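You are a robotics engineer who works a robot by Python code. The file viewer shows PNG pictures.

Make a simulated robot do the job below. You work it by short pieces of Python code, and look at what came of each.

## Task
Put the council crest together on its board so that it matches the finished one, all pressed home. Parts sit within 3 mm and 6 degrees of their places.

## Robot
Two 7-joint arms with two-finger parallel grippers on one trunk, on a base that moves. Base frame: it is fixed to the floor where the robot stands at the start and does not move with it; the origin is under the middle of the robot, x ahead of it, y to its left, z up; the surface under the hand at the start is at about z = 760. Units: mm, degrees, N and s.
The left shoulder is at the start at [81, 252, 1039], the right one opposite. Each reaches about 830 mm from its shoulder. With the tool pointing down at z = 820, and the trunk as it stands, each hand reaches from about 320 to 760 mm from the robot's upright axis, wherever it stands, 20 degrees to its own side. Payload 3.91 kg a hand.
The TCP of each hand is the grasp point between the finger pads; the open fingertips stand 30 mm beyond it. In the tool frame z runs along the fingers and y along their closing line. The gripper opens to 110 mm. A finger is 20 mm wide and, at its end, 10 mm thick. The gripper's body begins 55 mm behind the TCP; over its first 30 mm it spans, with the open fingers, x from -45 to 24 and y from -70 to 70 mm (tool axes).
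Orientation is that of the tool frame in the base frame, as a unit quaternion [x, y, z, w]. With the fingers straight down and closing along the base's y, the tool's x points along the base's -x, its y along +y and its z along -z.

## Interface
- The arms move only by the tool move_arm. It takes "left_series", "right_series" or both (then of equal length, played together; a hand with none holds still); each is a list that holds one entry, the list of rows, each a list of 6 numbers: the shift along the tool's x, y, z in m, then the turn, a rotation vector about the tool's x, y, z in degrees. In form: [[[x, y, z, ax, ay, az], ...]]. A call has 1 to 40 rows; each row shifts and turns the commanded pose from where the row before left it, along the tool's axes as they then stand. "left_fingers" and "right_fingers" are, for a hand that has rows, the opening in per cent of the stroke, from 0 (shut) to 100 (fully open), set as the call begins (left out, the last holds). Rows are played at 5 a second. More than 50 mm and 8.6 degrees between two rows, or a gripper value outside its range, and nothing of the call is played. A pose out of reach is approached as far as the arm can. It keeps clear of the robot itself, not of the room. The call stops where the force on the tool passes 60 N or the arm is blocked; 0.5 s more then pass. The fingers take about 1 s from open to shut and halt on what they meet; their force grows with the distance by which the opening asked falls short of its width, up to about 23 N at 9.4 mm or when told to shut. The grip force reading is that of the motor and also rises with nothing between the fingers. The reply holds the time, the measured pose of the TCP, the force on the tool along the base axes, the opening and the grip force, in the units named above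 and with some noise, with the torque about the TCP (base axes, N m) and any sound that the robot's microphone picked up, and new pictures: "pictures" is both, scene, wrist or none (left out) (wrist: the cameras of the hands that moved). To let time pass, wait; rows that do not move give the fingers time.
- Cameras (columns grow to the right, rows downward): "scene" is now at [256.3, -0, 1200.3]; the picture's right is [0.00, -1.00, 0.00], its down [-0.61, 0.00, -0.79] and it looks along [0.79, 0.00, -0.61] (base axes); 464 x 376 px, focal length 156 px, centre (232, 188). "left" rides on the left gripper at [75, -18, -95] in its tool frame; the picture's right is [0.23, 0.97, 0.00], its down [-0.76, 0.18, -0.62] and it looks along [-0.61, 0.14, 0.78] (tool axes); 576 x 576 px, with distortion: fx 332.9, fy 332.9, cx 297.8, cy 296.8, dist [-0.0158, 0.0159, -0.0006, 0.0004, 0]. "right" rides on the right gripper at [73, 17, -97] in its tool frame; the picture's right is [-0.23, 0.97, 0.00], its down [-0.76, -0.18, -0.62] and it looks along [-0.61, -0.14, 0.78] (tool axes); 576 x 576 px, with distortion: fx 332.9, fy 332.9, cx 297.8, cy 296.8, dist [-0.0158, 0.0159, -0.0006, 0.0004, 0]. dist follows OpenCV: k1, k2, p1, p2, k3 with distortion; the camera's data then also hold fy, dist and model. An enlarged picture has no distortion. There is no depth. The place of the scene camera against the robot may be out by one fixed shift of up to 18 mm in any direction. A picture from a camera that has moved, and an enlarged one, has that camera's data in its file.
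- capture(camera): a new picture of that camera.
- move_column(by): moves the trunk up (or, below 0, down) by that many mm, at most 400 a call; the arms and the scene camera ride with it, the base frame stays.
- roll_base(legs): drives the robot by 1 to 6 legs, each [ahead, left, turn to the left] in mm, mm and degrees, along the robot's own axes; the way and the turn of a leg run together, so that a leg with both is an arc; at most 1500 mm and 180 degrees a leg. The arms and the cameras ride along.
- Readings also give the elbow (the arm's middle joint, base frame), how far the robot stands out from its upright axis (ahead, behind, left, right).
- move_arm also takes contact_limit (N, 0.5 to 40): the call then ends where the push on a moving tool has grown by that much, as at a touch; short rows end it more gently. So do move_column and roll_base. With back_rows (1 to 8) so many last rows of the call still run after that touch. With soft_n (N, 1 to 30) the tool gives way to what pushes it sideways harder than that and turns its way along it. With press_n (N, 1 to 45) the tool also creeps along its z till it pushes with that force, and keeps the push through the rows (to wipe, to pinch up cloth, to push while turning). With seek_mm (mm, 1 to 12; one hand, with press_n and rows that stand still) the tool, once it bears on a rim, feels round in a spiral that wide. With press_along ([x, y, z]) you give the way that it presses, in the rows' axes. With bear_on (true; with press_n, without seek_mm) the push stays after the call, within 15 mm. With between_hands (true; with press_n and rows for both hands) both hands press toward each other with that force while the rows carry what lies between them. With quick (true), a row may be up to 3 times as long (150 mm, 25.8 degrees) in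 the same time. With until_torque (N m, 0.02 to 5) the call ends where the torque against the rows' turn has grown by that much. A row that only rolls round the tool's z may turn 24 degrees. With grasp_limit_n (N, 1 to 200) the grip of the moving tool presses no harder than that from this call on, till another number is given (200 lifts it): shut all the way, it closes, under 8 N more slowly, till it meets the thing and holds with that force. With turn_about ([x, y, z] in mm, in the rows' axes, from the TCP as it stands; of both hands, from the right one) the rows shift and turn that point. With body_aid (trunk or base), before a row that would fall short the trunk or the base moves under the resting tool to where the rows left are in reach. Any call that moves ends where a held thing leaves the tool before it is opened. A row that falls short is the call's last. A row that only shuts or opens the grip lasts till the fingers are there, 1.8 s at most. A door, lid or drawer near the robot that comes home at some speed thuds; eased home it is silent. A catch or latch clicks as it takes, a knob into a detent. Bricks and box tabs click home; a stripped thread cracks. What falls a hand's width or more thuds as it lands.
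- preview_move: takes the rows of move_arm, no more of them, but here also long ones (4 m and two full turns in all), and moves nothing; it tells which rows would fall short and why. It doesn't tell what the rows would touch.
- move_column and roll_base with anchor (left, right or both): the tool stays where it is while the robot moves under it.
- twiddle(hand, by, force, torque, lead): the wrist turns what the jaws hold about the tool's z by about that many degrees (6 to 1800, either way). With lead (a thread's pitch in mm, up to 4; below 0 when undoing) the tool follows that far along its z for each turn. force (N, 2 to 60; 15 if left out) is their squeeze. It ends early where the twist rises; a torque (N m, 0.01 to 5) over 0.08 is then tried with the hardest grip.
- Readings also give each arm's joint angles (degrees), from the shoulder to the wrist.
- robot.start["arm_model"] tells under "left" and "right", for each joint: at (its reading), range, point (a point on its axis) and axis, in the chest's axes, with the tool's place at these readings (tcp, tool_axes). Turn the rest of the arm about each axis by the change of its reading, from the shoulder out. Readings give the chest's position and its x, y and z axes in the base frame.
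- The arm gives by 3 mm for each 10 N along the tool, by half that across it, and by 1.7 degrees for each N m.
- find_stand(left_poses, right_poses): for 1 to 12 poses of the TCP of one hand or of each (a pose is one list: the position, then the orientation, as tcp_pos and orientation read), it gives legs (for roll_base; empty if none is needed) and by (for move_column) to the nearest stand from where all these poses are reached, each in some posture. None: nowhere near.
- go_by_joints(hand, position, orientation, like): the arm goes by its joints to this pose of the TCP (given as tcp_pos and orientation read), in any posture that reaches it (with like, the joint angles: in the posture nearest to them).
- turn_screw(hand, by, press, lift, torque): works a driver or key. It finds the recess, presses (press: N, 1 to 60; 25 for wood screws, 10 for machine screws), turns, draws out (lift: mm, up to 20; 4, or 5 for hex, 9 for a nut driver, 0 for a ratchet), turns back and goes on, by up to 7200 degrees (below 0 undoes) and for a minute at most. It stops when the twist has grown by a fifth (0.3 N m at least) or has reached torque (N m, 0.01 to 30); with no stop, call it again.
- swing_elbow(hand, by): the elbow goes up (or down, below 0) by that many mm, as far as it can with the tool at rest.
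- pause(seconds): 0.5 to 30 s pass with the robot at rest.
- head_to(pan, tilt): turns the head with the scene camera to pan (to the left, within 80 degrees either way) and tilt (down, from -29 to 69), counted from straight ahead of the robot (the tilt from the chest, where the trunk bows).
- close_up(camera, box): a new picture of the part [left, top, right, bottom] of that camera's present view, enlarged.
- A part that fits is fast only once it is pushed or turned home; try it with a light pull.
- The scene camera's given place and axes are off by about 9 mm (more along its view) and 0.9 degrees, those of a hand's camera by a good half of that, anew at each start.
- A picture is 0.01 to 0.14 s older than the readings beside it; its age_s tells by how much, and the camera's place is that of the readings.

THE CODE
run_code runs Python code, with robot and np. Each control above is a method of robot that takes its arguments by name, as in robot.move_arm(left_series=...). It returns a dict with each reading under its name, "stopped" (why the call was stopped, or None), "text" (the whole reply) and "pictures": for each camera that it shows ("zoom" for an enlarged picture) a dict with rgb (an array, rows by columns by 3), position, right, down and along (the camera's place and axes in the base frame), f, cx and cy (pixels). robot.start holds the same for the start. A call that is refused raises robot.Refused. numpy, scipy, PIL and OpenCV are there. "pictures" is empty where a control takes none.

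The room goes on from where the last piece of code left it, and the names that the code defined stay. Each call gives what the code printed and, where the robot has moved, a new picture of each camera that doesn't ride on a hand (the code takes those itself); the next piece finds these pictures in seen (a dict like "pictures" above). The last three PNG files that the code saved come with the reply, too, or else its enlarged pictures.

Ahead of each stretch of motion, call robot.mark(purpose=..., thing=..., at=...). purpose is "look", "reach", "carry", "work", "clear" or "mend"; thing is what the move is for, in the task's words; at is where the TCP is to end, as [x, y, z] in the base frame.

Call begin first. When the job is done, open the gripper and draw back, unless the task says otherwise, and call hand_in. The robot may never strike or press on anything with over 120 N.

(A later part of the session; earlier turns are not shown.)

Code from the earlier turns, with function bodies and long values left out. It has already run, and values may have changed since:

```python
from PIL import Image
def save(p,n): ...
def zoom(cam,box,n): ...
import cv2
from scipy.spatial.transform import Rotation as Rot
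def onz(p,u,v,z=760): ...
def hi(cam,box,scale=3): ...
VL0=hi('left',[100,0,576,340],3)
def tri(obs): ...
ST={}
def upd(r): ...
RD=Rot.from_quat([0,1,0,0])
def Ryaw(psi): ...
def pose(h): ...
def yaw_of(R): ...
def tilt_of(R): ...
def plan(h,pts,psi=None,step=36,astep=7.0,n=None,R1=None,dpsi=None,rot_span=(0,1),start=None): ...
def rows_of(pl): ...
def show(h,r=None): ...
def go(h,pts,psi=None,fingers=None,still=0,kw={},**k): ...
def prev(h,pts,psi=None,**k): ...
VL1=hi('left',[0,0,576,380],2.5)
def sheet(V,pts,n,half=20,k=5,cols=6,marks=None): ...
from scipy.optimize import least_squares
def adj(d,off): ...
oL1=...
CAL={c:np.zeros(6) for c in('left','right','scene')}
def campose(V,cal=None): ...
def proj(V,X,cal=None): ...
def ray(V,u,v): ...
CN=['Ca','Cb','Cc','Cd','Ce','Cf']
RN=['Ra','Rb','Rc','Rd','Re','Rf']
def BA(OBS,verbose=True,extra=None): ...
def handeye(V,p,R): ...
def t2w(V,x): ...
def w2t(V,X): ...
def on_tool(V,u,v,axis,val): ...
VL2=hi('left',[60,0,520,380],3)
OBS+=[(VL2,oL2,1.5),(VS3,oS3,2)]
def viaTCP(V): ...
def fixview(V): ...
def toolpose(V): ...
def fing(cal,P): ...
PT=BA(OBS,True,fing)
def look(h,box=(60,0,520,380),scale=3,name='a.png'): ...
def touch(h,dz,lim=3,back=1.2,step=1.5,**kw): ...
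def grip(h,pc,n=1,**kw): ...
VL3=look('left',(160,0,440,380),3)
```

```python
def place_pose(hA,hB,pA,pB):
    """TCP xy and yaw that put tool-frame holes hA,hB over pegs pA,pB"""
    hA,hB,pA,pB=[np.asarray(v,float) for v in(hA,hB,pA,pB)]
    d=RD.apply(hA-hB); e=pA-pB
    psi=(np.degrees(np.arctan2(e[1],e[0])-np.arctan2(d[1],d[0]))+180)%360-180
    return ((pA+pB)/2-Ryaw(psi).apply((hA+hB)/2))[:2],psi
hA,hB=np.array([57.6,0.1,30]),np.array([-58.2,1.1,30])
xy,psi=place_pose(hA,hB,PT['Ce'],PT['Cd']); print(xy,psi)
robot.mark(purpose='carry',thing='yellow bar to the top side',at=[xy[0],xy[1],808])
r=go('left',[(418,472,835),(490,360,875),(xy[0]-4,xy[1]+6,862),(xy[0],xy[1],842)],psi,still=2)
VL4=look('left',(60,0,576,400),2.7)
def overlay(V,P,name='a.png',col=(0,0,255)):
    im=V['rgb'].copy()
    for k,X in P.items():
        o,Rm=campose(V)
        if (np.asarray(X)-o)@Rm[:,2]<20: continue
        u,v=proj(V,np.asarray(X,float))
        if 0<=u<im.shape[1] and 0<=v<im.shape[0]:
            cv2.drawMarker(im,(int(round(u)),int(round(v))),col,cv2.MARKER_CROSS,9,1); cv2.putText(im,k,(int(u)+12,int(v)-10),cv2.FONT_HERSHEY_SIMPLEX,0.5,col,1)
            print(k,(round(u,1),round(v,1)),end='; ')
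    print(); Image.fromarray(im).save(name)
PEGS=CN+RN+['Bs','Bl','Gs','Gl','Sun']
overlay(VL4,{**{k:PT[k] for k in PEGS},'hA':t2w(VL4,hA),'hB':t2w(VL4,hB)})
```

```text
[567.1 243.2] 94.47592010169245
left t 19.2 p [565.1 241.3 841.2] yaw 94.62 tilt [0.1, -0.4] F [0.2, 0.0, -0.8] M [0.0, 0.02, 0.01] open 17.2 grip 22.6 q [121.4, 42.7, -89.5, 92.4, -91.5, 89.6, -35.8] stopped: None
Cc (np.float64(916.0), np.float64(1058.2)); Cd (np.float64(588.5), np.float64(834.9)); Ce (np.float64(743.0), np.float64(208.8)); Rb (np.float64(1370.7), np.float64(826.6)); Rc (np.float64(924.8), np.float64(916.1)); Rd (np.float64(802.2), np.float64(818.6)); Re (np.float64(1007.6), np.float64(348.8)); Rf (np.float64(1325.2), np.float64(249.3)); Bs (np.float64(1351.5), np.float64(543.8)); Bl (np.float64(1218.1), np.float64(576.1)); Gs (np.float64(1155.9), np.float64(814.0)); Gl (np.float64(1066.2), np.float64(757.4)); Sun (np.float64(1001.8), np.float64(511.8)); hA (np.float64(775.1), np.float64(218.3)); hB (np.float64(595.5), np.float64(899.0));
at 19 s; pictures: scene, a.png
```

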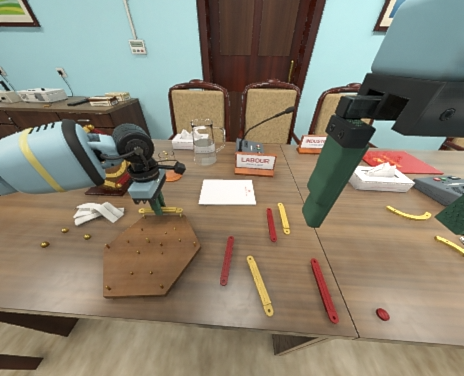

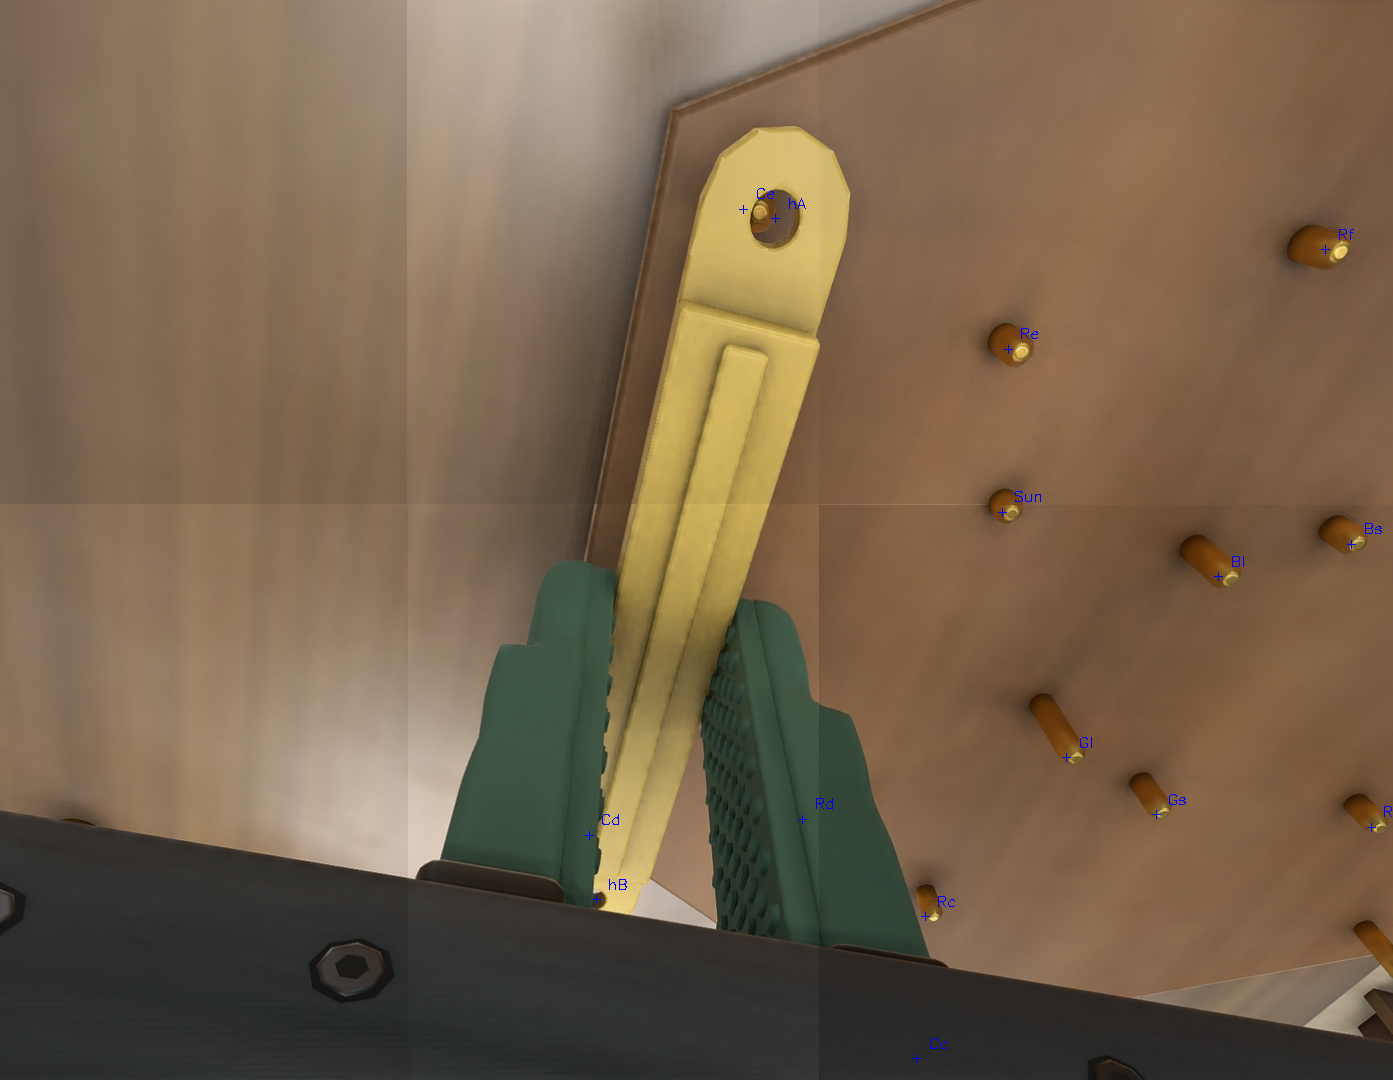

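```python
def findtop(V,u,v,rad=25):
    im=V['rgb'].astype(float); H,W=im.shape[:2]
    u0,v0=int(max(0,u-rad-12)),int(max(0,v-rad-12)); w=cv2.GaussianBlur(im[v0:int(v+rad+12),u0:int(u+rad+12)],(0,0),0.7)
    if w.size==0: return None
    R_,G_,B_=w[...,0]+1,w[...,1],w[...,2]
    m=((G_/R_>0.76)&(B_/R_<0.62)&(R_>70)&(G_/R_<1.02))|((G_>215)&(R_>225))
    m=cv2.morphologyEx(m.astype(np.uint8),cv2.MORPH_CLOSE,np.ones((3,3),np.uint8))
    n,lab,st,ce=cv2.connectedComponentsWithStats(m)
    best=None
    for i in range(1,n):
        if not 12<=st[i,4]<=900 or max(st[i,2],st[i,3])>40: continue
        hull=cv2.convexHull(np.argwhere(lab==i)[:,::-1].astype(np.int32)); M=cv2.moments(hull)
        if M['m00']<=0: continue
        c=np.array([M['m10']/M['m00']+u0,M['m01']/M['m00']+v0]); d=np.hypot(*(c-[u,v]))
        if d<rad and (best is None or d<best[0]): best=(d,c)
    return None if best is None else tuple(float(x) for x in best[1])
def findpegs(V,names,rad=25,P=None):
    P=PT if P is None else P; o={}
    for k in names:
        u,v=proj(V,P[k])
        if 5<u<V['rgb'].shape[1]-5 and 5<v<V['rgb'].shape[0]-5:
            c=findtop(V,u,v,rad)
            if c: o[k]=c
    return o
oL4=findpegs(VL4,['Re','Rf','Sun','Bl','Bs','Gl','Gs','Rb','Rc']); oL4['Ce']=(760,211); print(oL4)
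sheet(VL4,oL4,'a.png')
t=findpegs(VL1,PEGS); print({k:np.round(np.array(t[k])-oL1[k],1).tolist() for k in t if k in oL1})
import inspect
JIT=np.array([1.2,1.2,1.2,.12,.12,.12])
def BA(OBS,verbose=True,extra=None):
    names=sorted({k for _,o,_ in OBS for k in o}); ix={k:i for i,k in enumerate(names)}
    X0=[]
    for k in names:
        V,o,_=[t for t in OBS if k in t[1]][0]; X0.append(PT[k] if k in PT else onz(V,*o[k],785 if k[0].isupper() else 766))
    X0=np.array(X0); cams=['left','right','scene']; nv=len(OBS)
    def unpack(x): return {c:x[6*i:6*i+6] for i,c in enumerate(cams)},x[18:18+6*nv].reshape(nv,6),x[18+6*nv:].reshape(-1,3)
    def res(x,detail=False):
        cal,jit,X=unpack(x); out=[]; det=[]
        for i,(V,o,s) in enumerate(OBS):
            e=(proj(V,X[[ix[k] for k in o]],cal[V['cam']]+jit[i])-np.array(list(o.values())))
            det.append(e); out.append(e.ravel()/s*1.6)
            out.append(jit[i]/(JIT if V['cam']!='scene' else np.array([6,6,6,.3,.3,.3])))
        if detail: return det
        for c in('left','right'): out.append(cal[c]/np.array([5,5,5,.5,.5,.5]))
        out.append(cal['scene']/np.array([9,9,12,.7,.7,.7]))
        C=X[[ix[k] for k in CN]]; c=C.mean(0); d=C-c
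        zc=(d[:,0]+1j*d[:,1])*np.exp(1j*np.pi/3*np.arange(6)); zc=zc-zc.mean()
        out+= [zc.real/.05,zc.imag/.05,d[:,2]/.05]
        Rr=X[[ix[k] for k in RN]]-c; rr=np.hypot(Rr[:,0],Rr[:,1]); out+=[(rr-rr.mean())/.05,(Rr[:,2]-Rr[:,2].mean())/.05]
        for grp in(['y1a','y1b','y2a','y2b','y3a','y3b'],['r1a','r1b','r2a','r2b','r3a','r3b'],['c1','c2','c3','c4']):
            zz=np.array([X[ix[k],2] for k in grp if k in ix]); out.append((zz-zz.mean())/.4)
        Rad=np.hypot(d[:,0],d[:,1]).mean()
        for b in('y1','y2','y3','r1','r2','r3'): out.append([(np.linalg.norm(X[ix[b+'a']]-X[ix[b+'b']])-Rad)/.3])
        out.append((X[:,2]-X0[:,2])/30)
        if extra: out.append(extra(cal,{k:X[ix[k]] for k in names}))
        return np.concatenate([np.ravel(o) for o in out])
    s=least_squares(res,np.r_[np.concatenate([CAL[c] for c in cams]),np.zeros(6*nv),X0.ravel()],loss='soft_l1',f_scale=2,x_scale='jac',max_nfev=40)
    cal,jit,X=unpack(s.x); cov=np.linalg.pinv(s.jac.T@s.jac); sd=np.sqrt(np.diag(cov))
    for i,c in enumerate(cams): CAL[c]=cal[c].copy(); print(c,np.round(cal[c],2).tolist(),'sd',np.round(sd[6*i:6*i+6],2).tolist())
    print('cost',round(s.cost,1),'rms px',[round(float(np.sqrt((e**2).mean())),2) for e in res(s.x,True)])
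    for i,(V,o,_) in enumerate(OBS):
        if V['cam']!='scene':
            Rm=campose(V)[1]; print('  jit world',V['cam'],np.round(Rm@jit[i,:3],2).tolist(),np.round(Rm@jit[i,3:],2).tolist(),' given-tcp',(V['given']['position']-V['position']).round(1).tolist())
    P={k:X[ix[k]] for k in names}
    if verbose:
        for k in names: print(k,P[k],sd[18+6*nv+3*ix[k]:][:3])
    return P
OBS.append((VL4,oL4,1.5))
keep={c:CAL[c].copy() for c in CAL}
def asgiven(V):
    if 'given' not in V: return V
    W=dict(V); W.update(V['given']); return W
PA=BA([(asgiven(V),o,s) for V,o,s in OBS],False); print(np.linalg.norm(PA['Ca']-PA['Cd'])/2)
CAL.update(keep)
PT=BA(OBS,False,fing); print(np.linalg.norm(PT['Ca']-PT['Cd'])/2,{k:PT[k] for k in PEGS})
```

```text
{'Re': (1020.6707717569786, 351.7224958949097), 'Rf': (1340.3214092140922, 251.44661246612466), 'Sun': (1011.6787678767877, 512.990099009901), 'Bl': (1230.765536723164, 578.7749529190207), 'Bs': (1357.5394265232974, 543.56541218638), 'Gl': (1075.38, 756.9444444444445), 'Gs': (1162.6356837606838, 811.1891025641025), 'Rb': (1378.4693693693694, 825.4783783783784), 'Ce': (760, 211)}
{'Cb': [1.6, -0.7], 'Cc': [0.2, -0.3], 'Rb': [-0.1, 0.3], 'Rc': [0.5, -0.8], 'Rd': [0.8, -0.4], 'Re': [0.3, 0.6], 'Bl': [0.1, -0.0], 'Gs': [-0.0, 0.0], 'Gl': [0.0, -0.2], 'Sun': [0.6, 0.3]}
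left [-1.88, 8.28, 3.3, 0.15, -0.22, -0.2] sd [1.17, 2.2, 2.54, 0.12, 0.17, 0.19]
right [-3.71, 1.27, 0.17, 0.38, -0.03, 0.06] sd [2.69, 3.09, 2.94, 0.27, 0.25, 0.23]
scene [-4.37, 12.86, 14.65, 0.61, 0.21, -1.05] sd [3.3, 4.03, 3.75, 0.23, 0.25, 0.23]
cost 32.2 rms px [0.23, 0.26, 0.32, 0.57, 0.26, 0.6, 0.09, 0.58, 0.29]
  jit world left [0.14, -0.71, -0.56] [-0.04, 0.03, -0.03]  given-tcp [0.0, 0.0, 0.0]
  jit world left [-0.58, 1.2, -0.52] [0.0, 0.02, -0.04]  given-tcp [0.0, 0.0, 0.0]
  jit world right [0.01, -0.21, 0.04] [0.01, 0.02, -0.0]  given-tcp [0.0, 0.0, 0.0]
  jit world left [0.25, 0.03, 0.88] [0.01, -0.01, -0.01]  given-tcp [0.0, 0.0, 0.0]
  jit world left [0.22, -0.28, 0.26] [0.02, 0.02, 0.08]  given-tcp [0.0, 0.0, 0.0]
115.90820509075512
left [-1.63, 9.57, 6.37, 0.15, -0.26, -0.0] sd [0.41, 0.39, 0.63, 0.12, 0.14, 0.13]
right [-2.79, 1.8, -0.75, 0.56, -0.18, 0.05] sd [0.66, 0.73, 0.73, 0.24, 0.2, 0.17]
scene [-5.35, 13.09, 15.57, 0.59, 0.32, -0.95] sd [3.22, 3.37, 3.16, 0.22, 0.22, 0.2]
cost 36.6 rms px [0.24, 0.26, 0.31, 0.56, 0.27, 0.61, 0.11, 0.59, 0.33]
  jit world left [-0.82, -0.05, 0.17] [-0.0, 0.06, 0.0]  given-tcp [0.7, 0.0, 0.2]
  jit world left [-0.66, -0.41, -0.2] [-0.09, -0.02, -0.02]  given-tcp [-0.4, -0.6, -0.2]
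  jit world right [0.39, 0.12, -0.65] [0.03, 0.03, -0.04]  given-tcp [0.2, -0.1, 0.1]
  jit world left [-0.26, 0.11, 0.37] [0.02, 0.01, 0.01]  given-tcp [-2.5, 0.5, -1.0]
  jit world left [1.76, 0.18, 0.52] [0.05, 0.03, 0.01]  given-tcp [-0.4, 2.3, -0.2]
116.11534413692846 {'Ca': array([370.6, 168.1, 791.2]), 'Cb': array([360.5, 283.8, 791.2]), 'Cc': array([455.7, 350.4, 791.2]), 'Cd': array([560.9, 301.2, 791.2]), 'Ce': array([570.9, 185.5, 791.2]), 'Cf': array([475.7, 119. , 791.2]), 'Ra': array([398.5, 206.1, 783.9]), 'Rb': array([394.5, 251.1, 783.9]), 'Rc': array([474.7, 307.2, 783.9]), 'Rd': array([515.6, 288.1, 783.9]), 'Re': array([524. , 190.7, 783.9]), 'Rf': array([486.9, 164.7, 783.9]), 'Bs': array([448.7, 200. , 782.6]), 'Bl': array([470.7, 211. , 789. ]), 'Gs': array([445.3, 261. , 786.5]), 'Gl': array([478.4, 249.8, 795. ]), 'Sun': array([509.5, 214.4, 780.6])}
at 19 s; pictures: a.png
```

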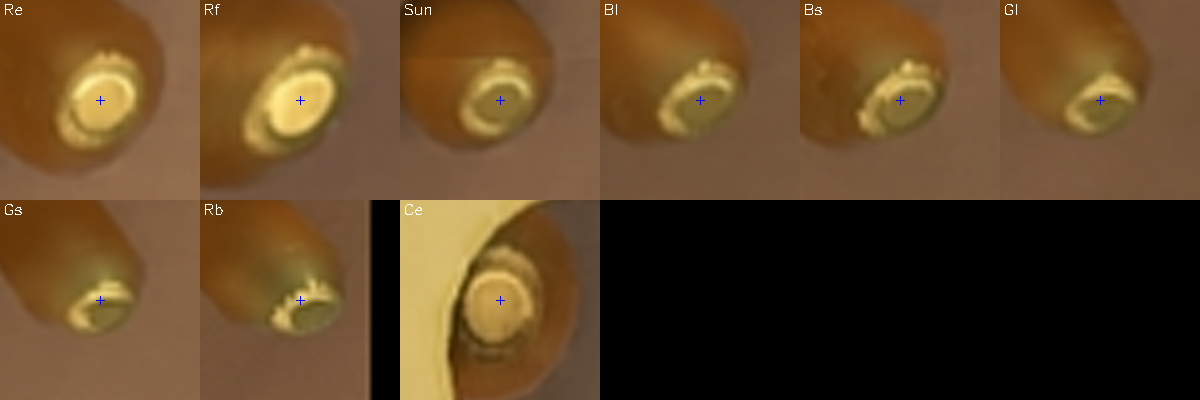

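```python
BM={k:PT[k].copy() for k in PEGS}; BC=np.mean([BM[k] for k in CN],0)
def boardfit(V,o,sz=1.5,P0=None):
    P0=PT if P0 is None else P0; c=np.mean([P0[k] for k in CN],0)
    def tf(x,X): return Rot.from_rotvec(x[3:],degrees=True).apply(X-c)+c+x[:3]
    X=np.array([P0[k] for k in o]); uv=np.array(list(o.values()))
    s=least_squares(lambda x:np.r_[(proj(V,tf(x,X))-uv).ravel()/1.0,x/np.array([8,8,sz,.12,.12,1.0])],np.zeros(6),loss='soft_l1',f_scale=1.5)
    print('board shift',np.round(s.x,2).tolist(),'res',{k:np.round(e,1).tolist() for k,e in zip(o,proj(V,tf(s.x,X))-uv)})
    return {k:tf(s.x,P0[k]) for k in PEGS}
def holes2(V,uvA,uvB,L,z0=29):
    f=lambda z:np.linalg.norm(on_tool(V,*uvA,2,z)-on_tool(V,*uvB,2,z))-L
    z=z0
    for _ in range(5): z-=f(z)/((f(z+.1)-f(z))/.1)
    return on_tool(V,*uvA,2,z),on_tool(V,*uvB,2,z)
PV=boardfit(VL4,oL4)
hA,hB=holes2(VL4,(775,218.5),(595.5,899.5),116); print(hA,hB)
xy,psi=place_pose(hA,hB,PV['Ce'],PV['Cd']); print(xy,psi,PV['Ce'],PV['Cd'])
r=go('left',[(xy[0],xy[1],PV['Ce'][2]+hA[2]+4.5+3)],psi,still=2,step=8)
VL5=look('left',(60,0,576,400),2.7)
oL5=findpegs(VL5,['Re','Rf','Sun','Bl','Bs','Gl','Gs','Rb','Ce'],P=PV)
PV=boardfit(VL5,oL5,P0=PV)
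print(w2t(VL5,PV['Ce'])-hA,w2t(VL5,PV['Cd'])-hB)
overlay(VL5,{**PV,'hA':t2w(VL5,hA),'hB':t2w(VL5,hB)})
```

```text
board shift [-1.7, -0.28, -0.62, -0.03, -0.04, -0.02] res {'Re': [0.3, -0.6], 'Rf': [-0.4, 0.2], 'Sun': [0.5, -0.5], 'Bl': [-0.1, -0.2], 'Bs': [0.1, -0.1], 'Gl': [0.2, -0.1], 'Gs': [-0.1, 0.5], 'Rb': [-0.1, 0.5], 'Ce': [-0.3, 0.4]}
[57.6  0.  29.9] [-58.4   1.2  29.9]
[564.8 242.7] 94.39873526101525 [569.2 185.2 790.7] [559.2 300.9 790.6]
left t 20.5 p [565.4 244.8 827. ] yaw 94.62 tilt [-0.1, 0.4] F [0.3, 0.0, 0.3] M [0.01, 0.0, -0.02] open 17.2 grip 23.0 q [119.9, 43.1, -89.7, 92.3, -92.4, 87.9, -36.3] stopped: None
board shift [0.4, 1.58, 0.84, -0.05, -0.03, 0.09] res {'Re': [-0.4, -0.2], 'Sun': [0.3, -0.8], 'Bl': [-0.9, 0.1], 'Gl': [0.5, 0.2], 'Gs': [0.3, 0.5], 'Ce': [0.3, 0.1]}
[0.2 0.3 5.9] [0.  0.  5.2]
Cd (np.float64(596.8), np.float64(881.1)); Ce (np.float64(772.4), np.float64(212.3)); Rc (np.float64(952.1), np.float64(960.5)); Rd (np.float64(824.1), np.float64(861.2)); Re (np.float64(1055.8), np.float64(365.1)); Bl (np.float64(1279.6), np.float64(608.8)); Gs (np.float64(1199.0), np.float64(853.3)); Gl (np.float64(1109.8), np.float64(798.8)); Sun (np.float64(1042.5), np.float64(538.4)); hA (np.float64(775.0), np.float64(218.5)); hB (np.float64(595.5), np.float64(899.5));
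at 21 s; pictures: scene, a.png
```

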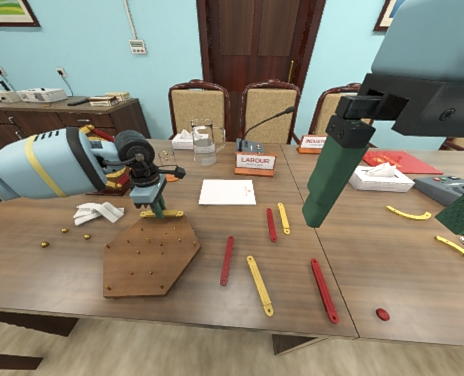

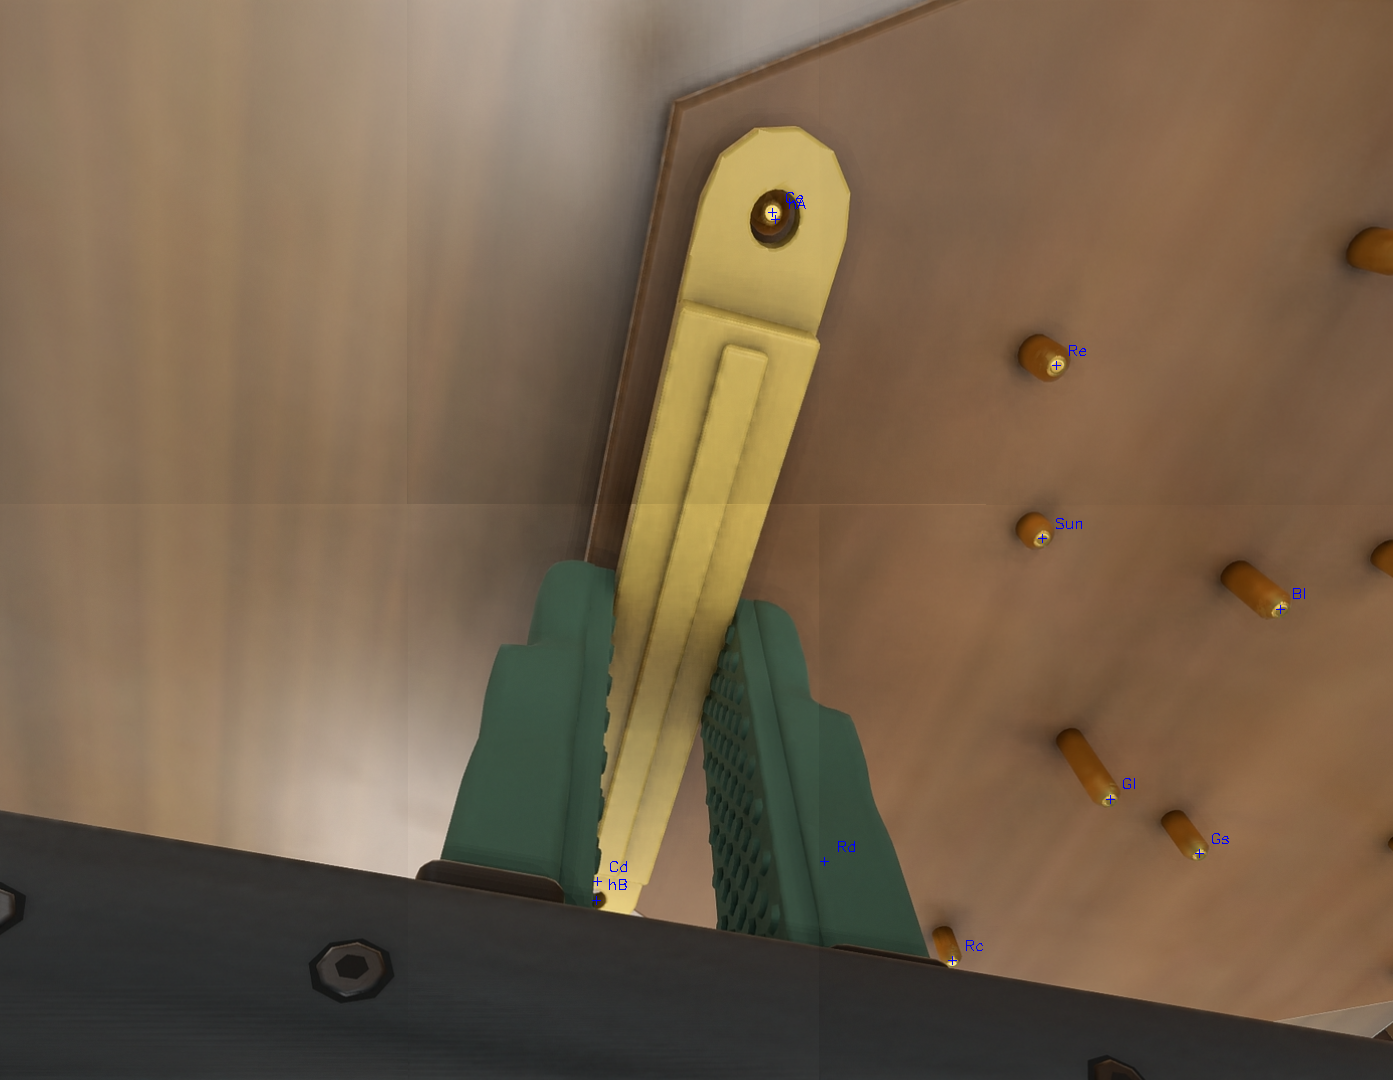

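```python
print('given-tcp',VL5['given']['position']-VL5['position'])
r=upd(robot.pause(seconds=0.5)); show('left',r)
v=robot.capture(camera='left')['pictures']['left']; print(v['position'],VL5['given']['position'],VL5['position'])
r=touch('left',22,lim=5,back=0,step=2.5)
```

```text
given-tcp [-0.9 -0.4 -1.9]
left t 21.0 p [565.4 244.7 827.2] yaw 94.62 tilt [-0.17, 0.32] F [0.4, -0.2, -1.1] M [0.0, 0.02, 0.01] open 17.2 grip 23.3 q [119.9, 43.1, -89.7, 92.3, -92.4, 87.9, -36.3] stopped: None
[589.2 169.3 921.9] [589.2 169.4 921.7] [590.1 169.8 923.6]
left t 23.5 p [565.8 242.7 810.1] yaw 94.13 tilt [-0.17, 0.16] F [-1.7, -0.1, 0.3] M [0.09, 0.02, 0.07] open 17.2 grip 23.5 q [118.2, 42.8, -90.2, 91.9, -93.6, 86.4, -36.7] stopped: stopped in row 9 (left hand): the force on the tool changed by as much as was asked; the commanded pose now lies on the row's line, as far along as the tool got
at 23 s; pictures: scene
```

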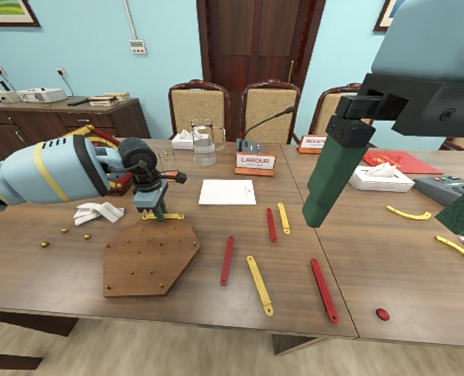

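```python
robot.mark(purpose='work',thing='press the top yellow bar home',at=[565.5,243,807])
r=upd(robot.move_arm(left_series=[[[0.]*6]*6],press_n=20)); show('left',r); print(r['text'])
V=look('left',(160,0,440,380),3)
```

```text
left t 24.8 p [565.7 242.7 809.9] yaw 94.13 tilt [0.07, 0.25] F [-2.5, 2.2, 19.5] M [0.13, 0.09, 0.01] open 17.2 grip 23.1 q [118.0, 42.8, -90.0, 91.7, -93.9, 86.3, -36.8] stopped: None
time_s: 24.8
left_tcp_pos: [565.7, 242.7, 809.9]
left_orientation: [0.732, -0.681, 0.002, 0.001]
left_contact_force: [-2.5, 2.2, 19.5]
left_mean force: [-2.46, 1.95, 16.05]
left_moment: [0.13, 0.09, 0.01]
left_opening: 17.2
left_gripper_force: 23.1
left_joint angles: [118.0, 42.8, -90.0, 91.7, -93.9, 86.3, -36.8]
left_elbow: [345.4, 456.6, 1019.8]
right_tcp_pos: [346.0, -116.9, 1098.9]
right_orientation: [-0.001, 1.0, 0.0, 0.001]
right_contact_force: [0.8, -0.6, -0.2]
right_mean force: [0.16, 0.1, -0.06]
right_moment: [-0.02, 0.0, 0.01]
right_opening: 110.0
right_gripper_force: 0.0
right_joint angles: [139.9, 28.8, -60.1, 117.1, -57.1, 114.7, -80.3]
right_elbow: [365.0, -389.2, 1146.9]
left joints allow a turn about the tool's z of: [130.0, -210.0]
trunk travel left (down, up): [-306.0, 209.0]
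robot x, y, heading: [0.5, -3.2, -0.2]
stands out: [623.0, 316.0, 523.0, 463.0]
chest position: [62.4, -1.0, 1054.7]
chest axes: [[0.8366, 0.0002, -0.5478], [0.0, 1.0, 0.0003], [0.5478, -0.0002, 0.8366]]
head pan, tilt: [2.7, 40.6]
at 25 s; pictures: scene, a.png
```

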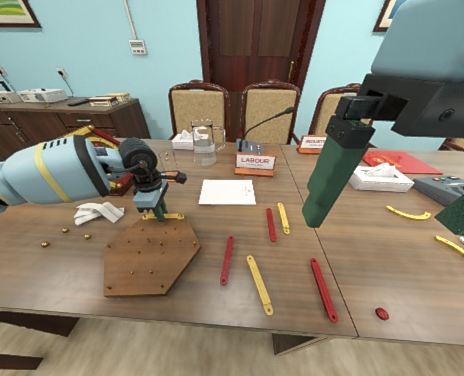

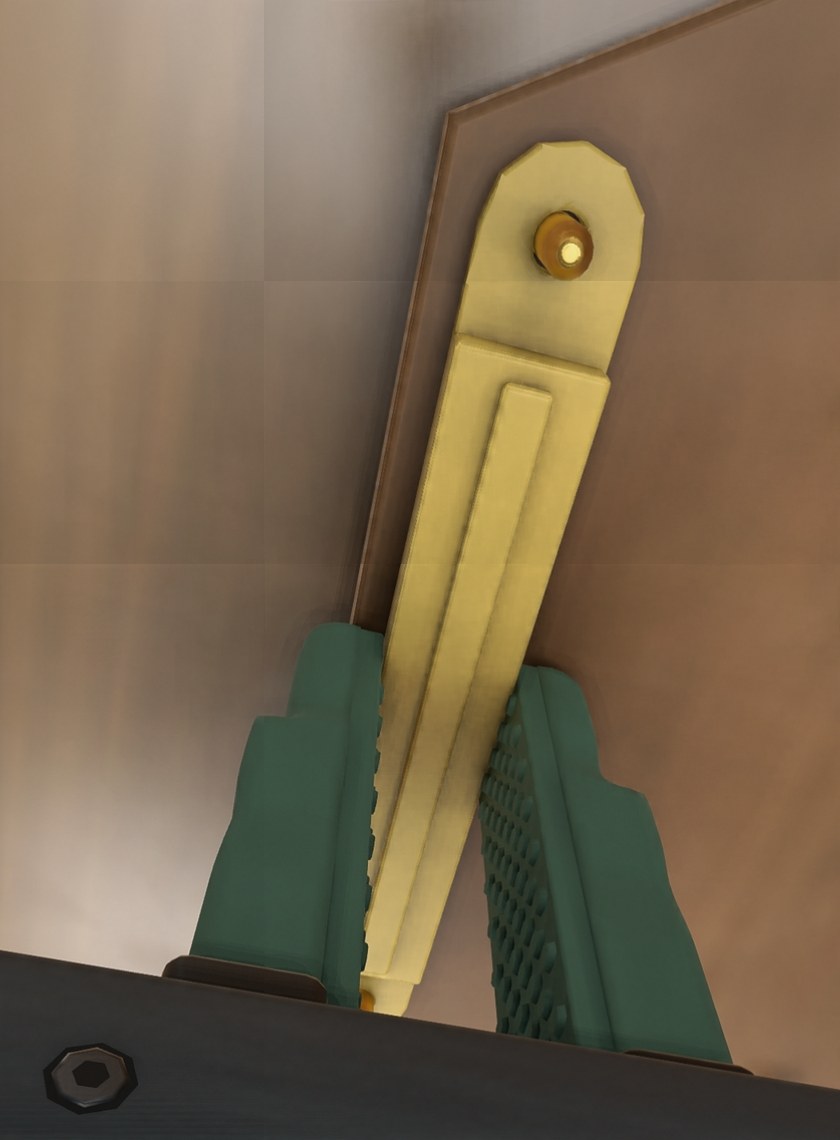

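```python
for a,b in[((1095,514),(759,529)),((828,762),(409,538)),((517,723),(82,184)),((1057,71),(976,149))]: print(tri([(VL0,a),(VL1,b)]))
print(tri([(VL0,(517,723)),(VL4,(673,110))]))
r=upd(robot.pause(seconds=0.5)); show('left',r); print(ST['left_mean force'])
```

```text
(array([457.2, 371.5, 762.5]), [0.8, 0.8])
(array([574.5, 310.9, 772.9]), [0.1, 0.1])
(array([586.9, 179.7, 771.4]), [0.3, 0.3])
(array([347. , 291.4, 770.7]), [0.3, 0.3])
(array([583.8, 179. , 777.5]), [0.5, 0.5])
left t 25.3 p [565.7 242.7 809.9] yaw 94.13 tilt [0.07, 0.25] F [-3.4, 2.7, 19.3] M [0.15, 0.14, 0.03] open 17.2 grip 23.2 q [118.0, 42.8, -90.0, 91.7, -93.9, 86.3, -36.7] stopped: None
[-3.19, 2.3, 18.87]
at 25 s; pictures: scene
```

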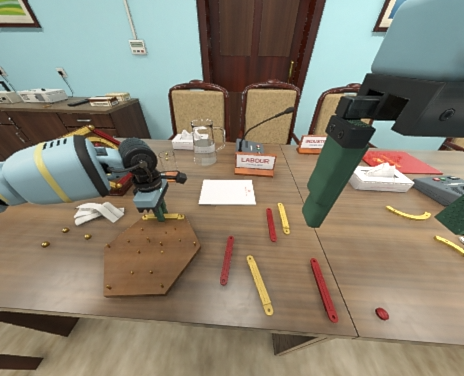

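```python
P4=boardfit(VL4,oL4)
def circ(c,r,n=60): a=np.linspace(0,2*np.pi,n); return np.array(c)+r*np.c_[np.cos(a),np.sin(a),0*a]
def crop(V,uv,half,k,curves,label=''):
    u,v=uv; M=np.array([[k,0,(half-u)*k],[0,k,(half-v)*k]],float)
    im=cv2.warpAffine(V['rgb'],M,(2*half*k,2*half*k),flags=cv2.INTER_CUBIC)
    for X,col in curves:
        q=(proj(V,np.array(X))-[u-half,v-half])*k
        cv2.polylines(im,[np.round(q*16).astype(np.int32)],False,col,1,cv2.LINE_AA,4)
    cv2.putText(im,label,(3,14),cv2.FONT_HERSHEY_SIMPLEX,0.5,(255,255,255),1); return im
ims=[]
for k in('Gl','Bl','Gs'):
    p=P4[k]; print(k,p)
    ims.append(crop(VL4,proj(VL4,[p[0],p[1],(p[2]+775)/2]),50,5,[(circ([p[0],p[1],z],2.5),c) for z,c in((772,(255,0,0)),(774,(0,255,0)),(776,(0,0,255)))],k))
Image.fromarray(np.hstack(ims)).save('a.png'); print(P4['Ce'])
```

```text
board shift [-1.7, -0.28, -0.62, -0.03, -0.04, -0.02] res {'Re': [0.3, -0.6], 'Rf': [-0.4, 0.2], 'Sun': [0.5, -0.5], 'Bl': [-0.1, -0.2], 'Bs': [0.1, -0.1], 'Gl': [0.2, -0.1], 'Gs': [-0.1, 0.5], 'Rb': [-0.1, 0.5], 'Ce': [-0.3, 0.4]}
Gl [476.7 249.5 794.4]
Bl [469.  210.8 788.4]
Gs [443.6 260.7 785.9]
[569.2 185.2 790.7]
at 25 s; pictures: a.png
```

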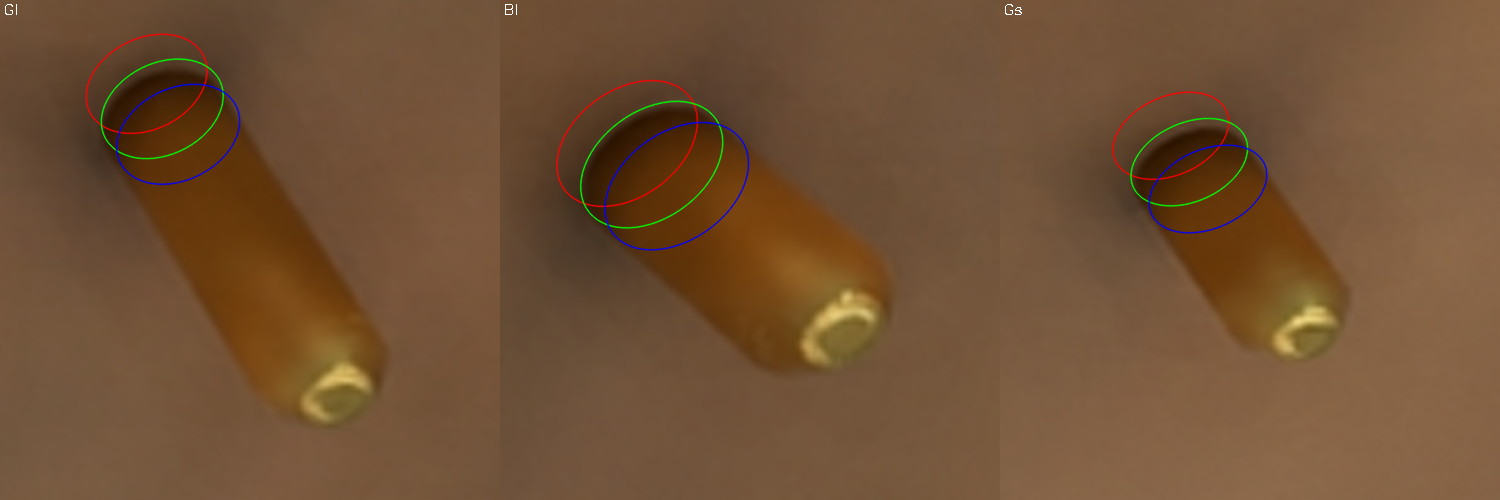

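```python
VL6=look('left',(60,0,576,400),2.7)
o=findpegs(VL6,['Re','Sun','Bl','Gl','Gs','Ce'],P=PV,rad=30)
P6=boardfit(VL6,o,sz=4,P0=PV); print(w2t(VL6,P6['Ce']),w2t(VL6,P6['Cd']))
print(holes2(VL6,(775,218.5),(595.5,899.5),116))
# side face of the bar in the earlier scene picture gives its thickness
a=zoom('scene',[130,196,196,236],'b.png')
```

```text
board shift [0.77, -1.38, -0.38, -0.08, -0.03, -0.3] res {'Re': [-0.6, -0.8], 'Sun': [0.0, -0.9], 'Bl': [-0.6, -0.3], 'Gl': [0.7, 0.8], 'Gs': [-0.1, 1.0], 'Ce': [0.5, 0.5]}
[57.8 -0.3 18.8] [-58.4   0.9  18.6]
(array([57.6,  0. , 29.9]), array([-58.4,   1.2,  29.9]))
at 25 s; pictures: a.png, b.png
```

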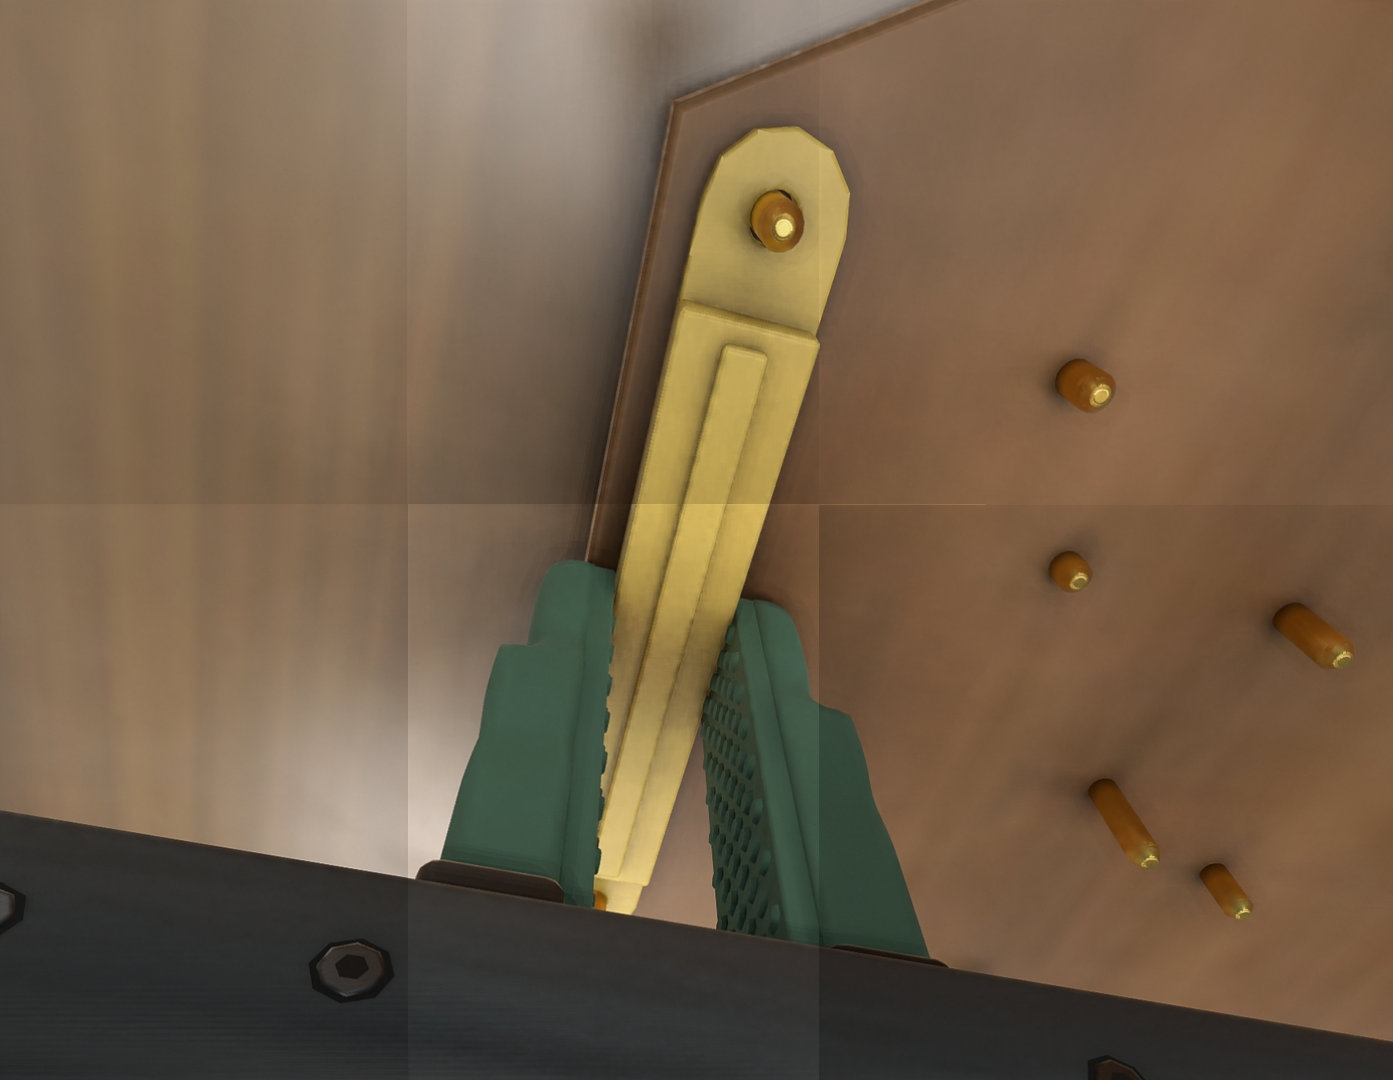

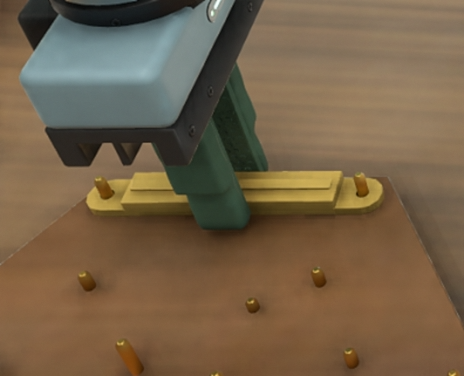

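```python
def up(h,d,n=2,still=2,**kw):
    r=upd(robot.move_arm(**{h+'_series':[[[0,0,-d/n/1000,0,0,0]]*n+[[0.]*6]*still]},**kw)); show(h,r); print('   mean F',ST.get(h+'_mean force')); return r
robot.mark(purpose='work',thing='light pull on the top yellow bar',at=[565.5,243,811])
r=up('left',5.5,2)
r=up('left',1.5,2,3)
```

```text
left t 26.2 p [565.9 242.6 809.9] yaw 94.13 tilt [-0.09, 0.24] F [-1.4, 0.6, 9.4] M [-0.02, 0.09, 0.02] open 17.2 grip 23.1 q [118.0, 42.8, -89.9, 91.8, -93.8, 86.5, -36.7] stopped: None
   mean F [-1.97, 0.84, 9.39]
left t 27.3 p [565.9 242.7 809.9] yaw 94.13 tilt [-0.09, 0.24] F [-0.1, -1.2, 5.4] M [0.17, 0.04, 0.15] open 17.2 grip 22.8 q [118.0, 42.9, -89.9, 91.8, -93.8, 86.5, -36.7] stopped: None
   mean F [-0.78, -1.55, 5.04]
at 27 s; pictures: scene
```

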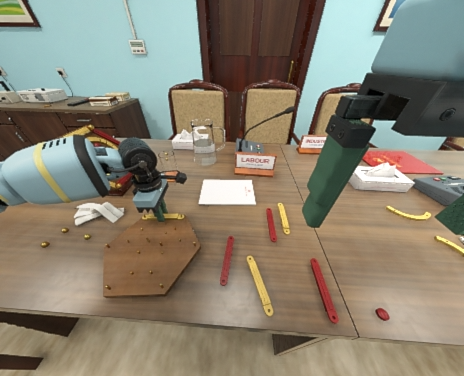

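```python
r=up('left',3.4,3,3)
```

```text
left t 28.6 p [565.8 243.  809.9] yaw 94.30 tilt [-0.09, 0.24] F [-0.2, -2.6, 3.0] M [0.0, 0.0, 0.05] open 17.2 grip 22.6 q [118.0, 42.9, -89.9, 91.9, -93.8, 86.5, -36.8] stopped: None
   mean F [-0.37, -2.06, 1.85]
at 29 s; pictures: scene
```

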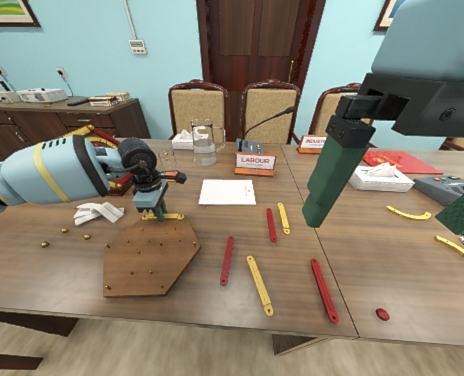

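```python
r=up('left',3.0,3,3)
VL7=look('left',(60,0,576,400),2.7)
o=findpegs(VL7,['Re','Sun','Bl','Gl','Gs','Ce'],P=P6,rad=30)
P7=boardfit(VL7,o,sz=4,P0=P6); print(w2t(VL7,P7['Ce']),w2t(VL7,P7['Cd']))
```

```text
left t 29.9 p [566.2 243.5 812.2] yaw 94.13 tilt [-0.09, 0.24] F [0.0, -0.9, -0.8] M [0.01, -0.02, 0.0] open 17.2 grip 23.1 q [118.2, 42.9, -89.7, 92.0, -93.6, 86.8, -36.8] stopped: None
   mean F [0.24, -0.8, -0.17]
board shift [0.54, 0.34, -0.66, -0.03, -0.02, 0.08] res {'Re': [-0.3, -0.7], 'Sun': [-0.0, -0.9], 'Bl': [-0.1, 0.2], 'Gl': [0.4, 0.5], 'Gs': [-0.2, 0.4], 'Ce': [0.3, 0.5]}
[58.1 -0.4 21.7] [-58.    0.9  21.6]
at 30 s; pictures: scene, a.png
```

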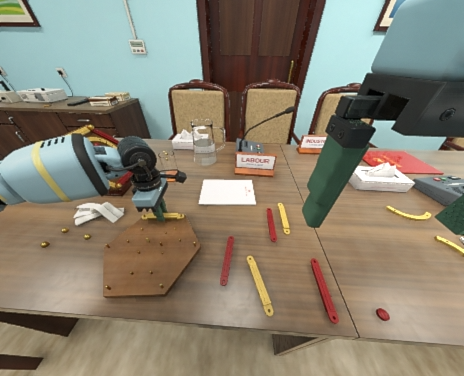

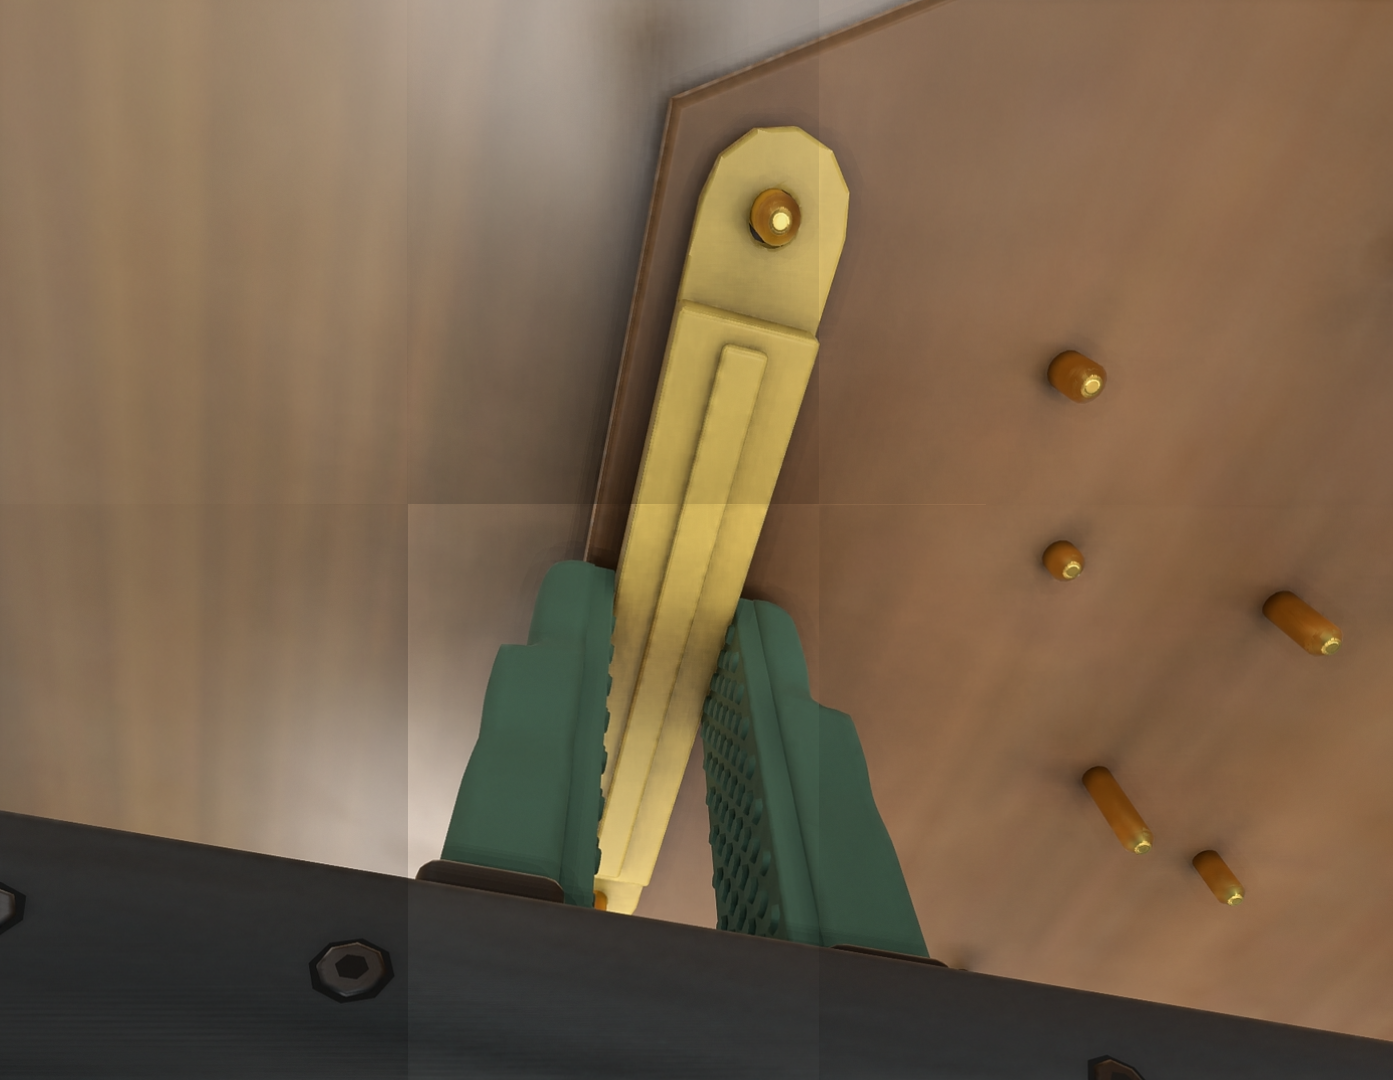

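```python
robot.mark(purpose='work',thing='press the top yellow bar home again',at=[565.5,243,809])
r=up('left',14,3,0)
r=touch('left',22,lim=2.5,back=0,step=2.0)
r=upd(robot.move_arm(left_series=[[[0.]*6]*8],press_n=40)); show('left',r)
VL8=look('left',(60,0,576,400),2.7)
o=findpegs(VL8,['Re','Sun','Bl','Gl','Gs','Ce'],P=P6,rad=30)
P8=boardfit(VL8,o,sz=4,P0=P6); print(w2t(VL8,P8['Ce']),w2t(VL8,P8['Cd']))
```

```text
left t 30.9 p [566.7 242.9 826.8] yaw 94.13 tilt [-0.09, 0.24] F [-0.1, -0.1, -0.3] M [0.01, 0.02, 0.02] open 17.2 grip 22.8 q [119.4, 43.1, -89.0, 92.2, -92.7, 88.3, -36.7] stopped: None
   mean F [0.24, -0.8, -0.17]
left t 33.6 p [566.5 243.4 809.3] yaw 94.13 tilt [-0.09, 0.24] F [-0.7, -0.2, 0.5] M [0.01, 0.01, 0.05] open 17.2 grip 23.7 q [117.7, 42.9, -89.5, 91.9, -94.0, 86.7, -36.8] stopped: stopped in row 11 (left hand): the force on the tool changed by as much as was asked; the commanded pose now lies on the row's line, as far along as the tool got
left t 35.3 p [566.1 243.4 808.3] yaw 94.21 tilt [-0.08, 0.08] F [-6.7, 3.8, 38.7] M [-0.01, 0.55, 0.05] open 17.0 grip 23.2 q [117.2, 42.5, -89.3, 91.1, -94.4, 86.6, -37.1] stopped: None
board shift [0.67, 0.94, 0.42, -0.04, -0.03, 0.05] res {'Re': [-0.4, -0.5], 'Sun': [0.1, -0.8], 'Bl': [-0.3, 0.1], 'Gl': [0.1, 0.4], 'Gs': [0.1, 0.5], 'Ce': [0.3, 0.4]}
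[57.5 -0.6 16.5] [-58.6   0.5  16.7]
at 35 s; pictures: scene, a.png
```

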